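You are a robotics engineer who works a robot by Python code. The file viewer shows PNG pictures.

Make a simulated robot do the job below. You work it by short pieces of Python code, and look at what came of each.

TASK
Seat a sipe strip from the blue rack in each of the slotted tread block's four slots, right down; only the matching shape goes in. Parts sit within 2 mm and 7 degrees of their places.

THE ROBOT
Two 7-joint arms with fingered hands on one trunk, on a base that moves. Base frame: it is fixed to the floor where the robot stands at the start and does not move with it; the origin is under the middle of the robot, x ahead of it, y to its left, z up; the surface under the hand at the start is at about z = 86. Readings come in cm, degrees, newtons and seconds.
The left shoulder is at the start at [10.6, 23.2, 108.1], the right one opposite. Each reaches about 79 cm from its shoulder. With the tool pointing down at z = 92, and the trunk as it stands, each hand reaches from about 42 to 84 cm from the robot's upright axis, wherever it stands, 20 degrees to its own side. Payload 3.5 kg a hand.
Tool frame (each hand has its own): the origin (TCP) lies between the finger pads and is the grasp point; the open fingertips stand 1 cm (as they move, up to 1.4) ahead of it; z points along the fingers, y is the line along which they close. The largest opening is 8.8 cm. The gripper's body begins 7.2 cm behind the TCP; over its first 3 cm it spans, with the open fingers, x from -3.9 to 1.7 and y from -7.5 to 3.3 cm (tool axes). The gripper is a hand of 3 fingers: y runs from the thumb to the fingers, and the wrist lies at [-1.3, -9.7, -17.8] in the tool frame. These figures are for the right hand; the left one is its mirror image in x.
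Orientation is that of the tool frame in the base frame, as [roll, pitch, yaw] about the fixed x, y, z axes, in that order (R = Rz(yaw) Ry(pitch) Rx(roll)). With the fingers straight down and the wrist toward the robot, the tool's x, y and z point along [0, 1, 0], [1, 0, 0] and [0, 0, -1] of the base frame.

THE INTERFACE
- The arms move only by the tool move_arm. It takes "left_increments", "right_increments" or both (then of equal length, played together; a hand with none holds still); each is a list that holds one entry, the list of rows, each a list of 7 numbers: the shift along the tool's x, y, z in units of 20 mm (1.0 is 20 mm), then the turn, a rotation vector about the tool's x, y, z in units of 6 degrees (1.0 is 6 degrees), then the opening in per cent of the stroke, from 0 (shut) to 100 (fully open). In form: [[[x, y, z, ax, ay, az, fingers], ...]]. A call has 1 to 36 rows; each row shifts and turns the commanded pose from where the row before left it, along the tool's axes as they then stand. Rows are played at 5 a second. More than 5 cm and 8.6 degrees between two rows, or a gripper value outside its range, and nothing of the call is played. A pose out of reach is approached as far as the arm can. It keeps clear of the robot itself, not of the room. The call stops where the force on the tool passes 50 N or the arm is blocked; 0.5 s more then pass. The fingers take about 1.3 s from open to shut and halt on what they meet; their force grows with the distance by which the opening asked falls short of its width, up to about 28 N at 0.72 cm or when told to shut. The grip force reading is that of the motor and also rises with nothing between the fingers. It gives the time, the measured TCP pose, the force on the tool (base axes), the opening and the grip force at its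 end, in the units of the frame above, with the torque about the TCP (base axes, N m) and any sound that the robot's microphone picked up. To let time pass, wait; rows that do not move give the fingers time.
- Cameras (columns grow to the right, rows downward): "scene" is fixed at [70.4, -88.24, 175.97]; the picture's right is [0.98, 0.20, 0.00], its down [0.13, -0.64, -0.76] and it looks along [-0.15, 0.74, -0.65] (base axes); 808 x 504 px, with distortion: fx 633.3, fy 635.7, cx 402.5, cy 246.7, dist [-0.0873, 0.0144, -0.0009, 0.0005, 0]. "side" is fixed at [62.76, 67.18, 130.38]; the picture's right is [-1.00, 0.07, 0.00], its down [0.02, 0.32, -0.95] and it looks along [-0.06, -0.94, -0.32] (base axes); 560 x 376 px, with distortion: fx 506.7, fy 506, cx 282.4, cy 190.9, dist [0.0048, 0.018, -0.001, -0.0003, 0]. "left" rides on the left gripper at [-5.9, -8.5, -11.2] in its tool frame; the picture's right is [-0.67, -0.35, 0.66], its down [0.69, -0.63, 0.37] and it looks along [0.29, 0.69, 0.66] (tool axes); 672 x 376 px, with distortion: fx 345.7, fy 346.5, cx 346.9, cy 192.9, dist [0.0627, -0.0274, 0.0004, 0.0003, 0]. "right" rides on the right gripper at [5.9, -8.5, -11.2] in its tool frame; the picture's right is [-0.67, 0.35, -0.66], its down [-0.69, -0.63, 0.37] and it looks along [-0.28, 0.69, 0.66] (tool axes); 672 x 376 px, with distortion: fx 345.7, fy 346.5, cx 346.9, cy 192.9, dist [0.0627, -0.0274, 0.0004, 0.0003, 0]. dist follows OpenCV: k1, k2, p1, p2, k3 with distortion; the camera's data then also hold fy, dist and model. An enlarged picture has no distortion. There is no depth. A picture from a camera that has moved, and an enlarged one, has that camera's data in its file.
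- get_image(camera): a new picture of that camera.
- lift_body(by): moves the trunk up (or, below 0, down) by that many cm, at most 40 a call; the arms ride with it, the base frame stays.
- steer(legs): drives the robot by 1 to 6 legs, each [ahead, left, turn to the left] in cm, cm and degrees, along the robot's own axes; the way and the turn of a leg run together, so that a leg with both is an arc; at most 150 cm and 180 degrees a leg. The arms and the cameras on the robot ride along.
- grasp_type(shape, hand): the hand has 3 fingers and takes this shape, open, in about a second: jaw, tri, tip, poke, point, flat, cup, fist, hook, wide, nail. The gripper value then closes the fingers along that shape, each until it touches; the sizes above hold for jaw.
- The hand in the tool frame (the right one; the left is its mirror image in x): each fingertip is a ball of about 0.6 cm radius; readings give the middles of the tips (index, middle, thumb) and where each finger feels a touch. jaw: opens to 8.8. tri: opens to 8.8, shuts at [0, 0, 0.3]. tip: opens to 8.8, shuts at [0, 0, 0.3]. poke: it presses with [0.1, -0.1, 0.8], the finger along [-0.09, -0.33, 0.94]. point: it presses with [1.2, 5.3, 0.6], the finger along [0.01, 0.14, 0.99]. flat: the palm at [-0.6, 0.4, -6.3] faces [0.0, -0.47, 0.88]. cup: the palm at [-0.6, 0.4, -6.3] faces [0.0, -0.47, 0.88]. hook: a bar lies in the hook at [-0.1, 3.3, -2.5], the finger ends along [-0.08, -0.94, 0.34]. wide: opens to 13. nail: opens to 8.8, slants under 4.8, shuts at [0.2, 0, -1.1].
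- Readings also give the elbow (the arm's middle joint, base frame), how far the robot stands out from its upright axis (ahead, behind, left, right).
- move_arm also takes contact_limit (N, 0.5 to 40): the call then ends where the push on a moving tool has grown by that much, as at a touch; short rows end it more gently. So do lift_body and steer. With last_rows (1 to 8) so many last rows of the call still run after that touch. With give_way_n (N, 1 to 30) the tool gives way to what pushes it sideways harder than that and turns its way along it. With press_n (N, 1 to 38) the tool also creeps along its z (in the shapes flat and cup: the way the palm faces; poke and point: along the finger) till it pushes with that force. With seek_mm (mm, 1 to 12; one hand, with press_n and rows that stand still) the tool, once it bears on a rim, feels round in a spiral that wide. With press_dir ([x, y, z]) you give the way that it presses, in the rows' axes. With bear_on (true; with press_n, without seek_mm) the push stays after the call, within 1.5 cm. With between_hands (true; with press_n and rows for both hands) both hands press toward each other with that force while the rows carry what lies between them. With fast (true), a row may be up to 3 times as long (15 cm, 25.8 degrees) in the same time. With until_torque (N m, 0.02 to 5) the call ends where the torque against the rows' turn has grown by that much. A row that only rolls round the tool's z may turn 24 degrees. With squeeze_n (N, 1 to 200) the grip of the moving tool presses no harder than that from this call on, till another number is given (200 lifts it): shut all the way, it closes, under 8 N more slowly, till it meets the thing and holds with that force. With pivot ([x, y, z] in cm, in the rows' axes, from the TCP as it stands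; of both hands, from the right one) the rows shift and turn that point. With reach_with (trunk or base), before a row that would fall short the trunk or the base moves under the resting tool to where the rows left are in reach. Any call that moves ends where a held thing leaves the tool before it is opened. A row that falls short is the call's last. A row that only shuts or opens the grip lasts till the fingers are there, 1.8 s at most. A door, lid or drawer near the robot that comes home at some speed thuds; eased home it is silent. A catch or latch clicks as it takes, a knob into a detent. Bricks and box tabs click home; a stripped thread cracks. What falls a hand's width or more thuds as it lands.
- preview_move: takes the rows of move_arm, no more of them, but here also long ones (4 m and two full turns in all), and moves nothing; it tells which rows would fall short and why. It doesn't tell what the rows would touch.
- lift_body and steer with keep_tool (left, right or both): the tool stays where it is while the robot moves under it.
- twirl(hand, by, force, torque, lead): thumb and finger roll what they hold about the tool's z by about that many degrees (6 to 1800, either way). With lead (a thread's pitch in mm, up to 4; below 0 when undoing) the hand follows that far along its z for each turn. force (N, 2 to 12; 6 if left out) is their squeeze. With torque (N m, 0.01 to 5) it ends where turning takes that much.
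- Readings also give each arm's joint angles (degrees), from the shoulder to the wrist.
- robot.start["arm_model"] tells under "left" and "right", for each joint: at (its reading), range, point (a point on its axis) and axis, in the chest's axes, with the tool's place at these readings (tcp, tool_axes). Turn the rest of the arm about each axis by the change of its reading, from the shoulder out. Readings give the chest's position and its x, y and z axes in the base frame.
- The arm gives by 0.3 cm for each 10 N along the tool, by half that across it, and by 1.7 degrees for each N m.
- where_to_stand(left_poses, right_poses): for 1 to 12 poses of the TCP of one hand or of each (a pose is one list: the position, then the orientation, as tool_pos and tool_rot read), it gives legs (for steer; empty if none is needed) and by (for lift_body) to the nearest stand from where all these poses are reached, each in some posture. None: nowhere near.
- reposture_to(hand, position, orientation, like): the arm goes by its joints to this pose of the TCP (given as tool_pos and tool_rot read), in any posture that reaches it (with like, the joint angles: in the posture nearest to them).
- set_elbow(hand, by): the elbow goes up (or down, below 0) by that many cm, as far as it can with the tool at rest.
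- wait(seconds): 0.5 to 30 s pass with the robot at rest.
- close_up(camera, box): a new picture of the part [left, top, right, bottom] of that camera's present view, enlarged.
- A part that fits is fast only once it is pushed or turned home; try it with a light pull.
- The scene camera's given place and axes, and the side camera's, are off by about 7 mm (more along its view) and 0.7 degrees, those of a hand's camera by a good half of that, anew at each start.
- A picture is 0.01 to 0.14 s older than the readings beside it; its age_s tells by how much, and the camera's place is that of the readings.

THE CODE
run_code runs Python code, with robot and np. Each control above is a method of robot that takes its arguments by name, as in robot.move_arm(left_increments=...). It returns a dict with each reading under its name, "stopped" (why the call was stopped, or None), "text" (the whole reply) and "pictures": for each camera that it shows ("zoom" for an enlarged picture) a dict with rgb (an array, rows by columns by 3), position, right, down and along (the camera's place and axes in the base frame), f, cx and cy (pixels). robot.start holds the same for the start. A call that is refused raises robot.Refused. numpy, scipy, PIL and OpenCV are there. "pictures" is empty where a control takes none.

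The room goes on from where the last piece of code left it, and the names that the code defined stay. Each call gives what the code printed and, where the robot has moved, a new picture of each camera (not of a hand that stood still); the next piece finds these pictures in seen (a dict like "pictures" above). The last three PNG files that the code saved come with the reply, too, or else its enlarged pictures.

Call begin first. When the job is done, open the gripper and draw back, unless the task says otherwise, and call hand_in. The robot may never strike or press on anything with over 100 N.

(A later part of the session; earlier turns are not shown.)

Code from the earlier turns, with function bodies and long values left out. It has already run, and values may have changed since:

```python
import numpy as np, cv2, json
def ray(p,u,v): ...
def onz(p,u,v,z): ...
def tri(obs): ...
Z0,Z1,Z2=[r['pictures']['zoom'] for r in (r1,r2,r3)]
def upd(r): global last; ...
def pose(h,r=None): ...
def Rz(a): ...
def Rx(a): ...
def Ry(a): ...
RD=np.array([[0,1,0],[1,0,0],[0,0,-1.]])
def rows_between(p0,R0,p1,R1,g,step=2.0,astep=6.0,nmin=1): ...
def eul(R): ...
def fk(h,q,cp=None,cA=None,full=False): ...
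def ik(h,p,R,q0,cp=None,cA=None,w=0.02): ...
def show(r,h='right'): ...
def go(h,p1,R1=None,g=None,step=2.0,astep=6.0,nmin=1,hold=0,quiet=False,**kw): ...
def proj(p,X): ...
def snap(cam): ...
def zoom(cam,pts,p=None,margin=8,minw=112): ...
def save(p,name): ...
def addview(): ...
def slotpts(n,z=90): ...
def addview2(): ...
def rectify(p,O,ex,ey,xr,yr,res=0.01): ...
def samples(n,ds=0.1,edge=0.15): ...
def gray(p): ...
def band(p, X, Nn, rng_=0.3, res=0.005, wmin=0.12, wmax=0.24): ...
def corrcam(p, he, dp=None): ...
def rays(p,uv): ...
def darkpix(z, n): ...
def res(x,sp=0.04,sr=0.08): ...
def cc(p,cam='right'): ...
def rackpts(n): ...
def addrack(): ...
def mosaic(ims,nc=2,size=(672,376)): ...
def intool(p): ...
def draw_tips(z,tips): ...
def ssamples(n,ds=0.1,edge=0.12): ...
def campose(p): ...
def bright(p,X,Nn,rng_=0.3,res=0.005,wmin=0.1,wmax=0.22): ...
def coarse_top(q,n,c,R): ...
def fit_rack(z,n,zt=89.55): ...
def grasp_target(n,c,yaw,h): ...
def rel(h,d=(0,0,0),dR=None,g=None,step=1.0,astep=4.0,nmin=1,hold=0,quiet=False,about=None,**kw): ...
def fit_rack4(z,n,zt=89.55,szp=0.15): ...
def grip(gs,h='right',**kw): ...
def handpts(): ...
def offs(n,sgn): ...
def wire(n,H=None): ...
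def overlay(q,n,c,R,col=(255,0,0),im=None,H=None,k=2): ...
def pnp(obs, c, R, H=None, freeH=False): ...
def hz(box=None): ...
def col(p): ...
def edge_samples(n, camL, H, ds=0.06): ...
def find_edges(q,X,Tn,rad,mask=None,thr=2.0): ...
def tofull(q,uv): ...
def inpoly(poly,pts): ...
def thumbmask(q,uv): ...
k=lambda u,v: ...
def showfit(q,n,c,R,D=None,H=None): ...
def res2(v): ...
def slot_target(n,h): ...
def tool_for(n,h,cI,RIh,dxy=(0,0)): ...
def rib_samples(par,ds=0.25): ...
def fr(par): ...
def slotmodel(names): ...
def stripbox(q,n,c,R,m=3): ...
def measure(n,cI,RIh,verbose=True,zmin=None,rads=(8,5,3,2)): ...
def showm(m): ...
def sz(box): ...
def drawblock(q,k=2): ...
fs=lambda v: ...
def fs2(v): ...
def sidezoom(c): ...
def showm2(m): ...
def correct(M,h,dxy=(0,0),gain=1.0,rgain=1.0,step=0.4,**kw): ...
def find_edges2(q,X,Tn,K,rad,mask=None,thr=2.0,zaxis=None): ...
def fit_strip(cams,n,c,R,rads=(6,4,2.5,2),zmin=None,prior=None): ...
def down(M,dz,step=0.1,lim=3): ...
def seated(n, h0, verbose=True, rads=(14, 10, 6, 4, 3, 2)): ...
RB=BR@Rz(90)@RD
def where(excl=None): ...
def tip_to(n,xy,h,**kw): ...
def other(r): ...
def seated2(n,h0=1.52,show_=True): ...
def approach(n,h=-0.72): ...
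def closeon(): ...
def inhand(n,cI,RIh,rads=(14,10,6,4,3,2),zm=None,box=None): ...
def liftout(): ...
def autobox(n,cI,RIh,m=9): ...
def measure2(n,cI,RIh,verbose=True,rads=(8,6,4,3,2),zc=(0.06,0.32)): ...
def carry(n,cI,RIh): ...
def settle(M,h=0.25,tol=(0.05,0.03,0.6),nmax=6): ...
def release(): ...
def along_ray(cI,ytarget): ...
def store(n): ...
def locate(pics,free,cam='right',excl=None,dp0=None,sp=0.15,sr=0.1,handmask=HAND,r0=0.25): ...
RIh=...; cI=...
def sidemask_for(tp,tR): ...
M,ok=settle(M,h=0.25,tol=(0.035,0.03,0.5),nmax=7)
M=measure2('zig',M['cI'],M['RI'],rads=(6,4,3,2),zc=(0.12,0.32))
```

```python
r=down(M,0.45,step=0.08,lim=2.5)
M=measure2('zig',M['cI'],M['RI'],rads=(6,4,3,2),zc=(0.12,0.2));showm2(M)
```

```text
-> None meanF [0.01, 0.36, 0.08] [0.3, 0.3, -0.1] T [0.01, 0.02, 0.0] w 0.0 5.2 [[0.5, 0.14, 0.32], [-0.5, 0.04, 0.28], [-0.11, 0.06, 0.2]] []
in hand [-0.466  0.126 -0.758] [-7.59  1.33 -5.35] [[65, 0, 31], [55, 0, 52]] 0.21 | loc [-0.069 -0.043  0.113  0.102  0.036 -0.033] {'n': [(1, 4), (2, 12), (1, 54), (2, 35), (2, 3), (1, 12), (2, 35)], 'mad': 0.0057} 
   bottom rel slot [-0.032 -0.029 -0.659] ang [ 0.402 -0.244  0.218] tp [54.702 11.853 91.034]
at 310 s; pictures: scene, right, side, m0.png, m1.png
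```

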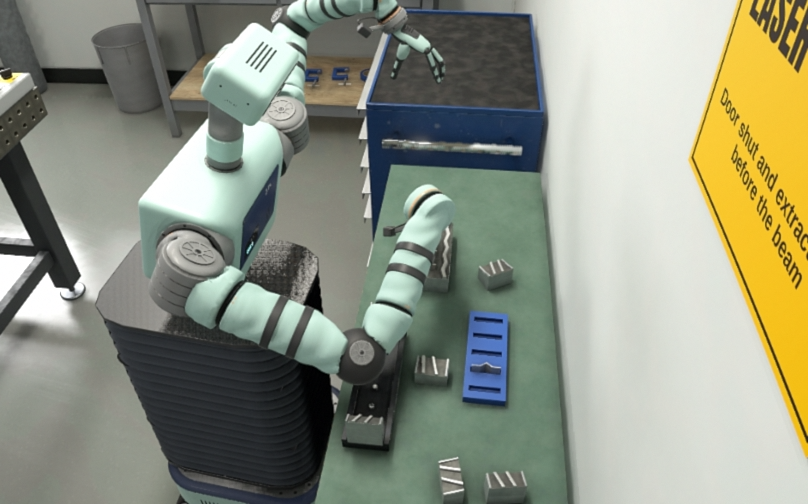

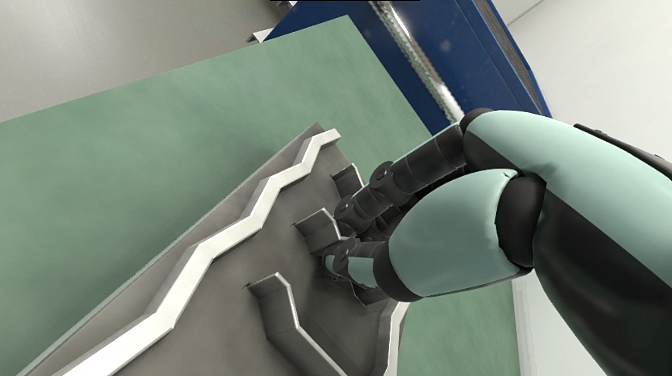

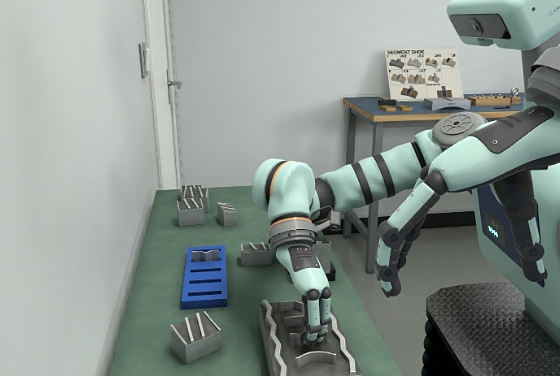

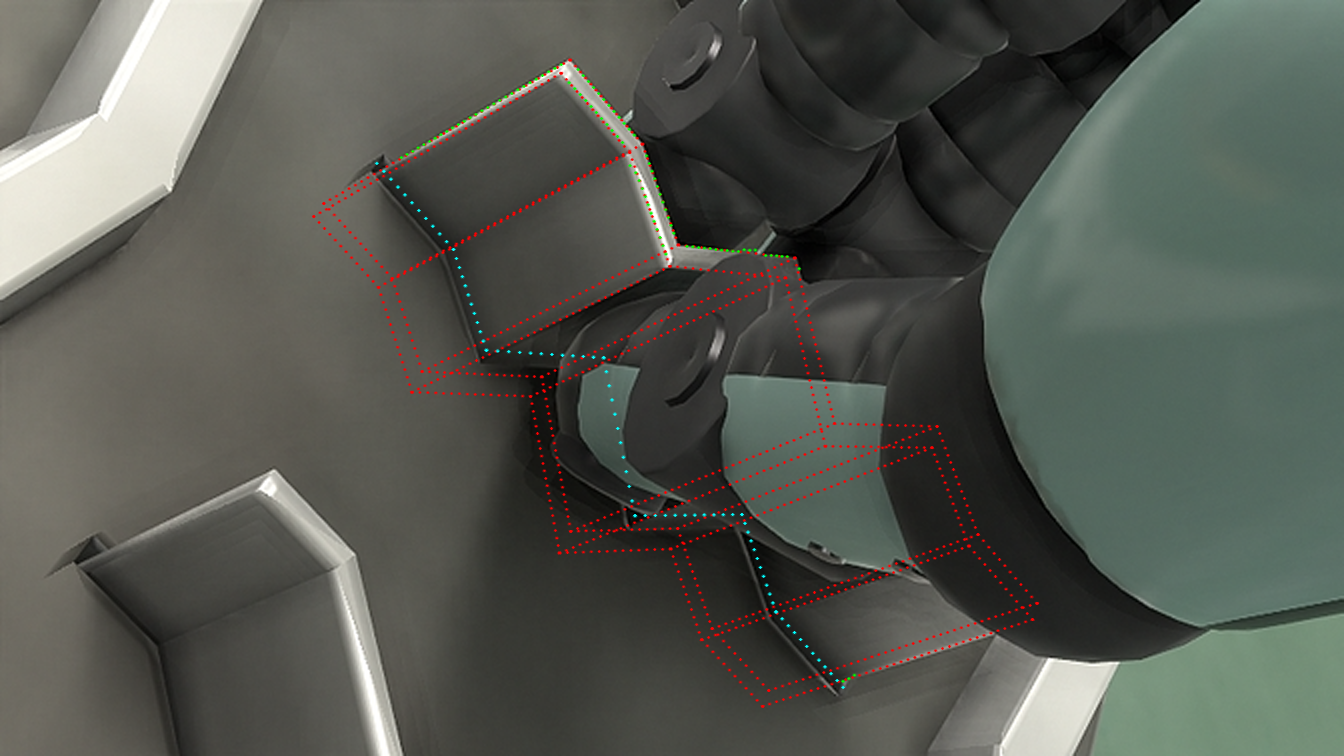

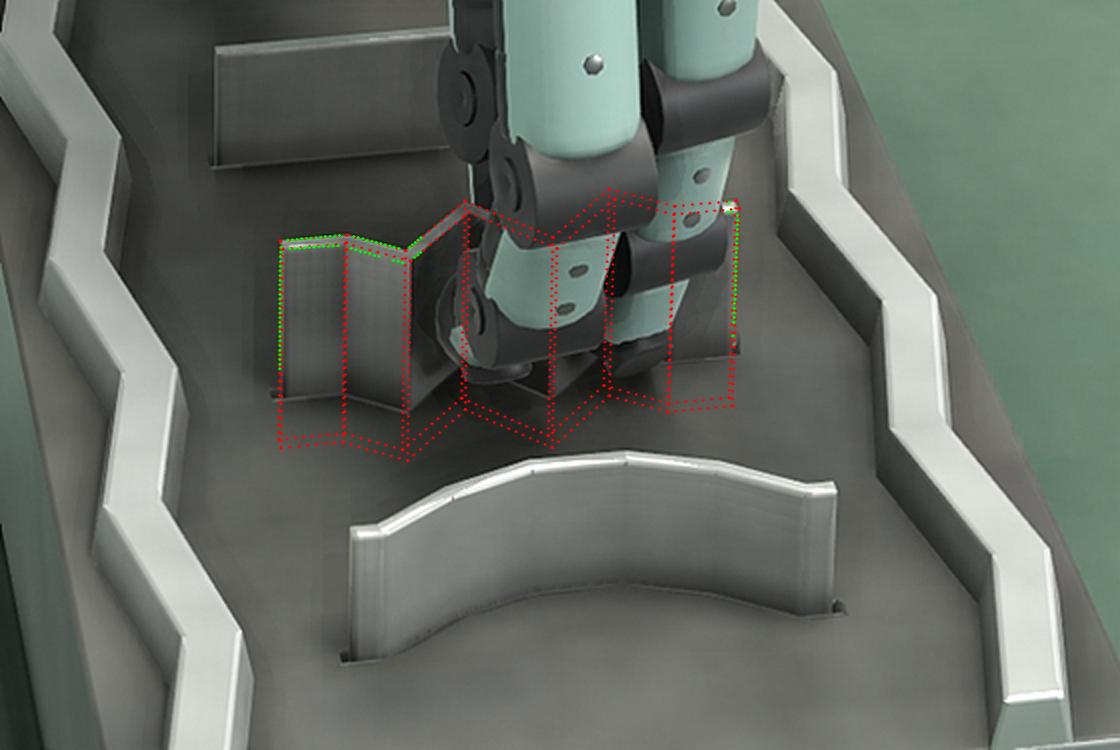

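```python
release();FREE=[]
r=go('right',[58,7.5,97],RB,hold=2)
ims=[]
for n in ('step','dog','zig','bow'):
    a,b=seated2(n);ims+= [a,b]
save(mosaic(ims[4:6],nc=1,size=(1120,680)),'m0')
save(sz([250,285,370,376]),'m1')
```

```text
stop None | pos [54.78, 11.9, 91.02] rot [172.3, 2.3, -169.8] F [-0.8, 0.4, 1.2] T [-0.02, 0.05, 0.02] w 1.53 gf 0.1 q [78.0, 21.9, -44.7, 98.7, -124.3, 87.0, 134.0]
{'right_mean force': [-0.05, 0.1, 0.29], 'right_fingertips': [[0.72, 1.3, 0.39], [-0.72, 1.41, 0.4], [-0.02, -1.53, 0.17]], 'right_touch': [None, None, [0.37, -1.75, 1.01]]} []
[]
stop None | pos [54.78, 11.86, 93.89] rot [172.3, 2.3, -169.8] F [0.9, 0.1, 0.2] T [-0.01, 0.0, 0.03] w 1.51 gf 0.0 q [81.3, 22.3, -43.1, 98.6, -122.8, 89.2, 134.9]
stop None | pos [56.17, 11.7, 95.39] rot [172.4, 2.4, -169.8] F [-1.0, 0.4, 0.2] T [0.0, 0.02, -0.01] w 1.51 gf 0.1 q [83.9, 22.3, -42.2, 94.7, -120.8, 90.2, 132.3]
stop None | pos [58.14, 7.64, 96.88] rot [179.6, -0.5, -175.0] F [0.3, 0.3, -0.2] T [0.0, 0.0, -0.02] w 1.51 gf 0.0 q [88.5, 27.9, -43.3, 93.5, -120.0, 97.4, 134.3]
step top [-0.028 -0.017  1.484] bottom [-0.035 -0.014 -1.016] ang [0.068 0.161 0.242] [[172, 0, 40], [172, 0, 40]] 0.4 0.0046
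dog top [0.009 0.016 1.492] bottom [-0.     0.015 -1.008] ang [-0.022  0.219  0.005] [[174, 0, 42], [174, 0, 41]] 0.27 0.0045
zig top [-0.031  0.007  1.507] bottom [-0.039  0.024 -0.993] ang [ 0.388  0.202 -0.057] [[202, 0, 43], [202, 0, 41]] 0.21 0.0044
bow top [0.01  0.017 1.516] bottom [-0.006  0.006 -0.984] ang [-0.248  0.37  -0.281] [[173, 0, 43], [173, 0, 30]] 0.34 0.0051
at 317 s; pictures: scene, right, side, m0.png, m1.png
```

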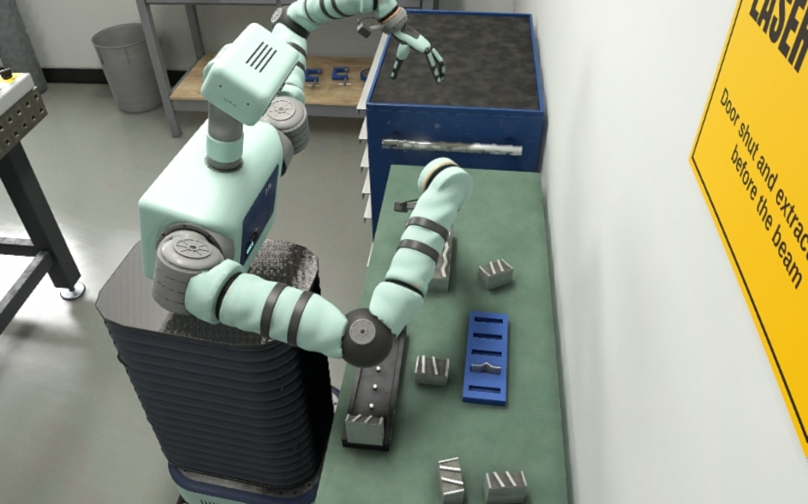

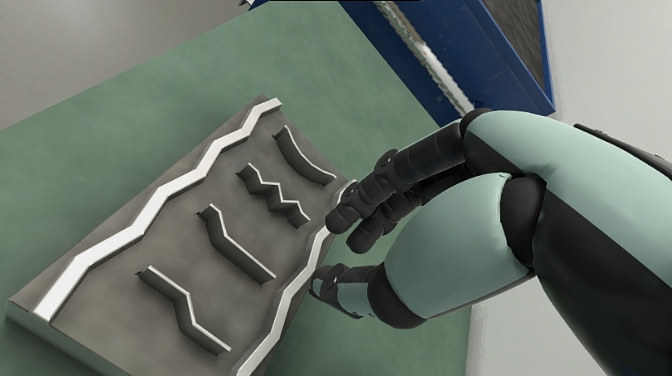

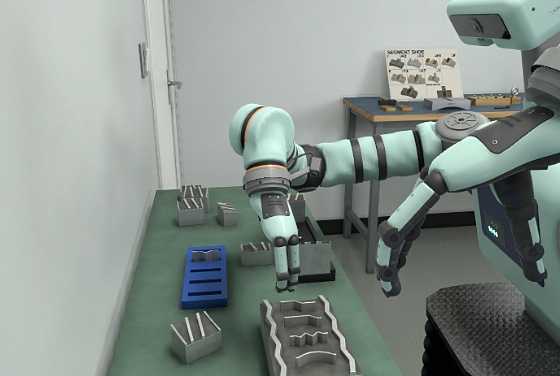

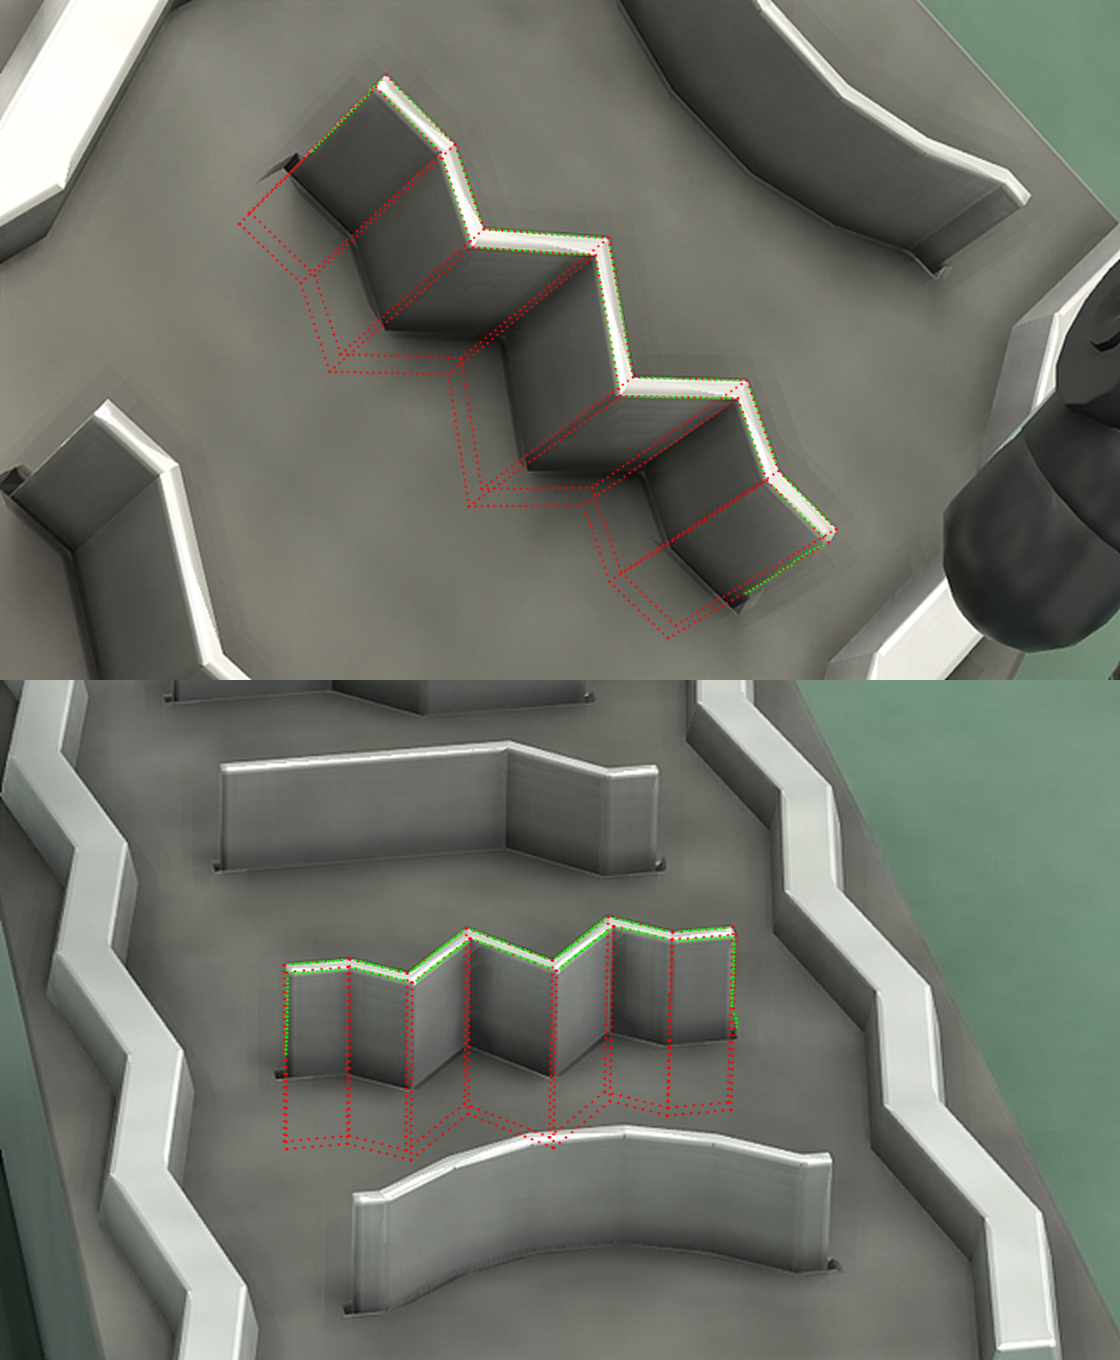

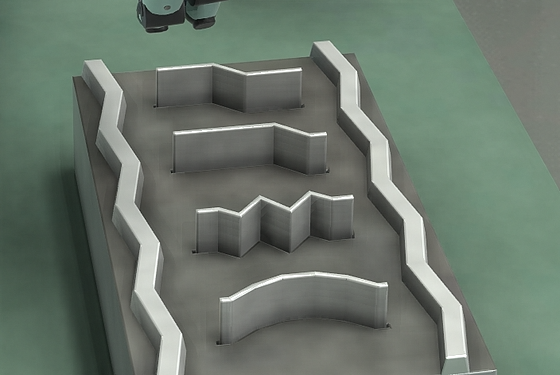

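```python
r=rel('right',[0,0,8],step=2)
r=go('right',[58,-14,112],Rz(93.5)@RD,g=100,hold=4)
r=upd(robot.wait(seconds=2))
a=robot.close_up(camera='scene',box=[380,200,540,300])['pictures']['zoom']
b=robot.close_up(camera='scene',box=[410,305,570,410])['pictures']['zoom']
save(mosaic([Z0,a,Z1,b],size=(700,440)),'m0')
save(sz([250,285,370,376]),'m1')
```

```text
stop None | pos [57.98, 7.6, 104.86] rot [179.6, -0.5, -175.0] F [-0.4, 0.0, 0.7] T [0.04, 0.0, 0.0] w 1.51 gf 0.0 q [98.1, 28.4, -39.6, 88.4, -116.8, 104.6, 133.0]
stop None | pos [57.85, -14.23, 112.16] rot [-179.7, 0.2, -176.6] F [-0.1, -1.0, -0.3] T [-0.01, -0.01, 0.04] w 8.18 gf 0.0 q [93.3, 60.4, -28.8, 95.4, -103.3, 121.3, 113.3]
at 328 s; pictures: scene, right, side, m0.png, m1.png
```

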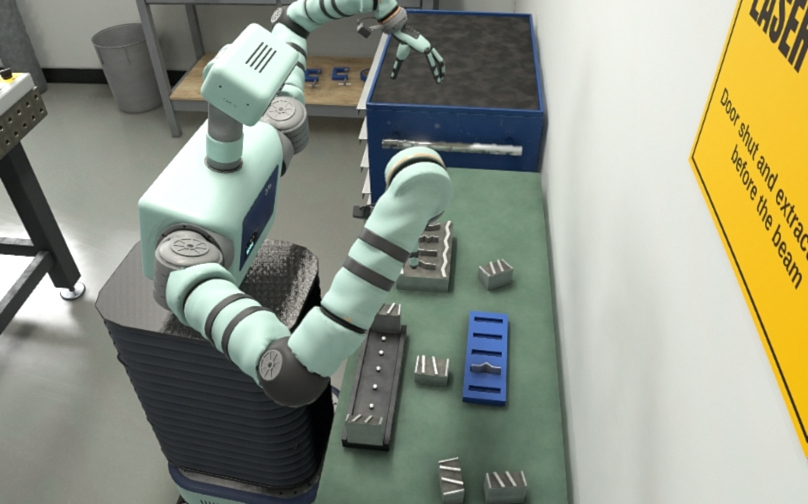

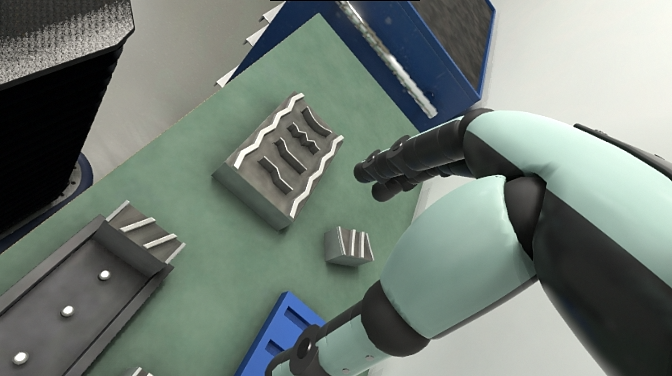

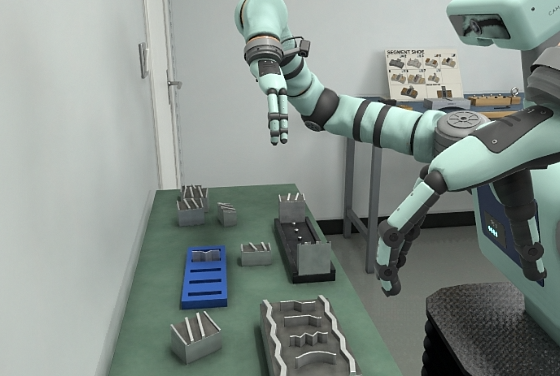

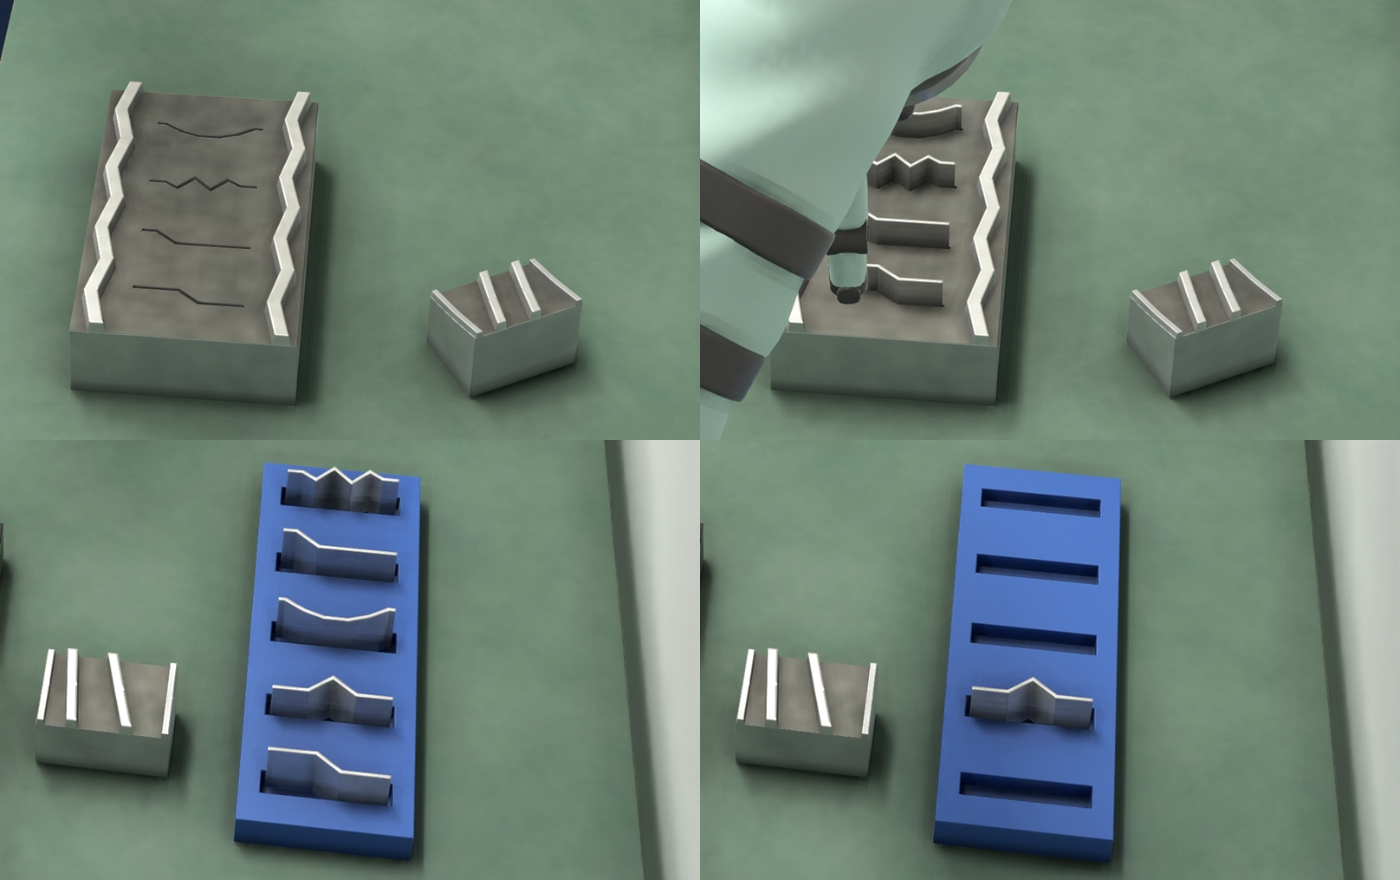

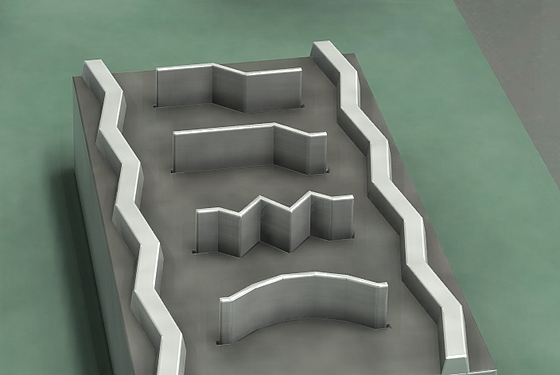

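Request:
hand_in()

```text
Handed in.
```

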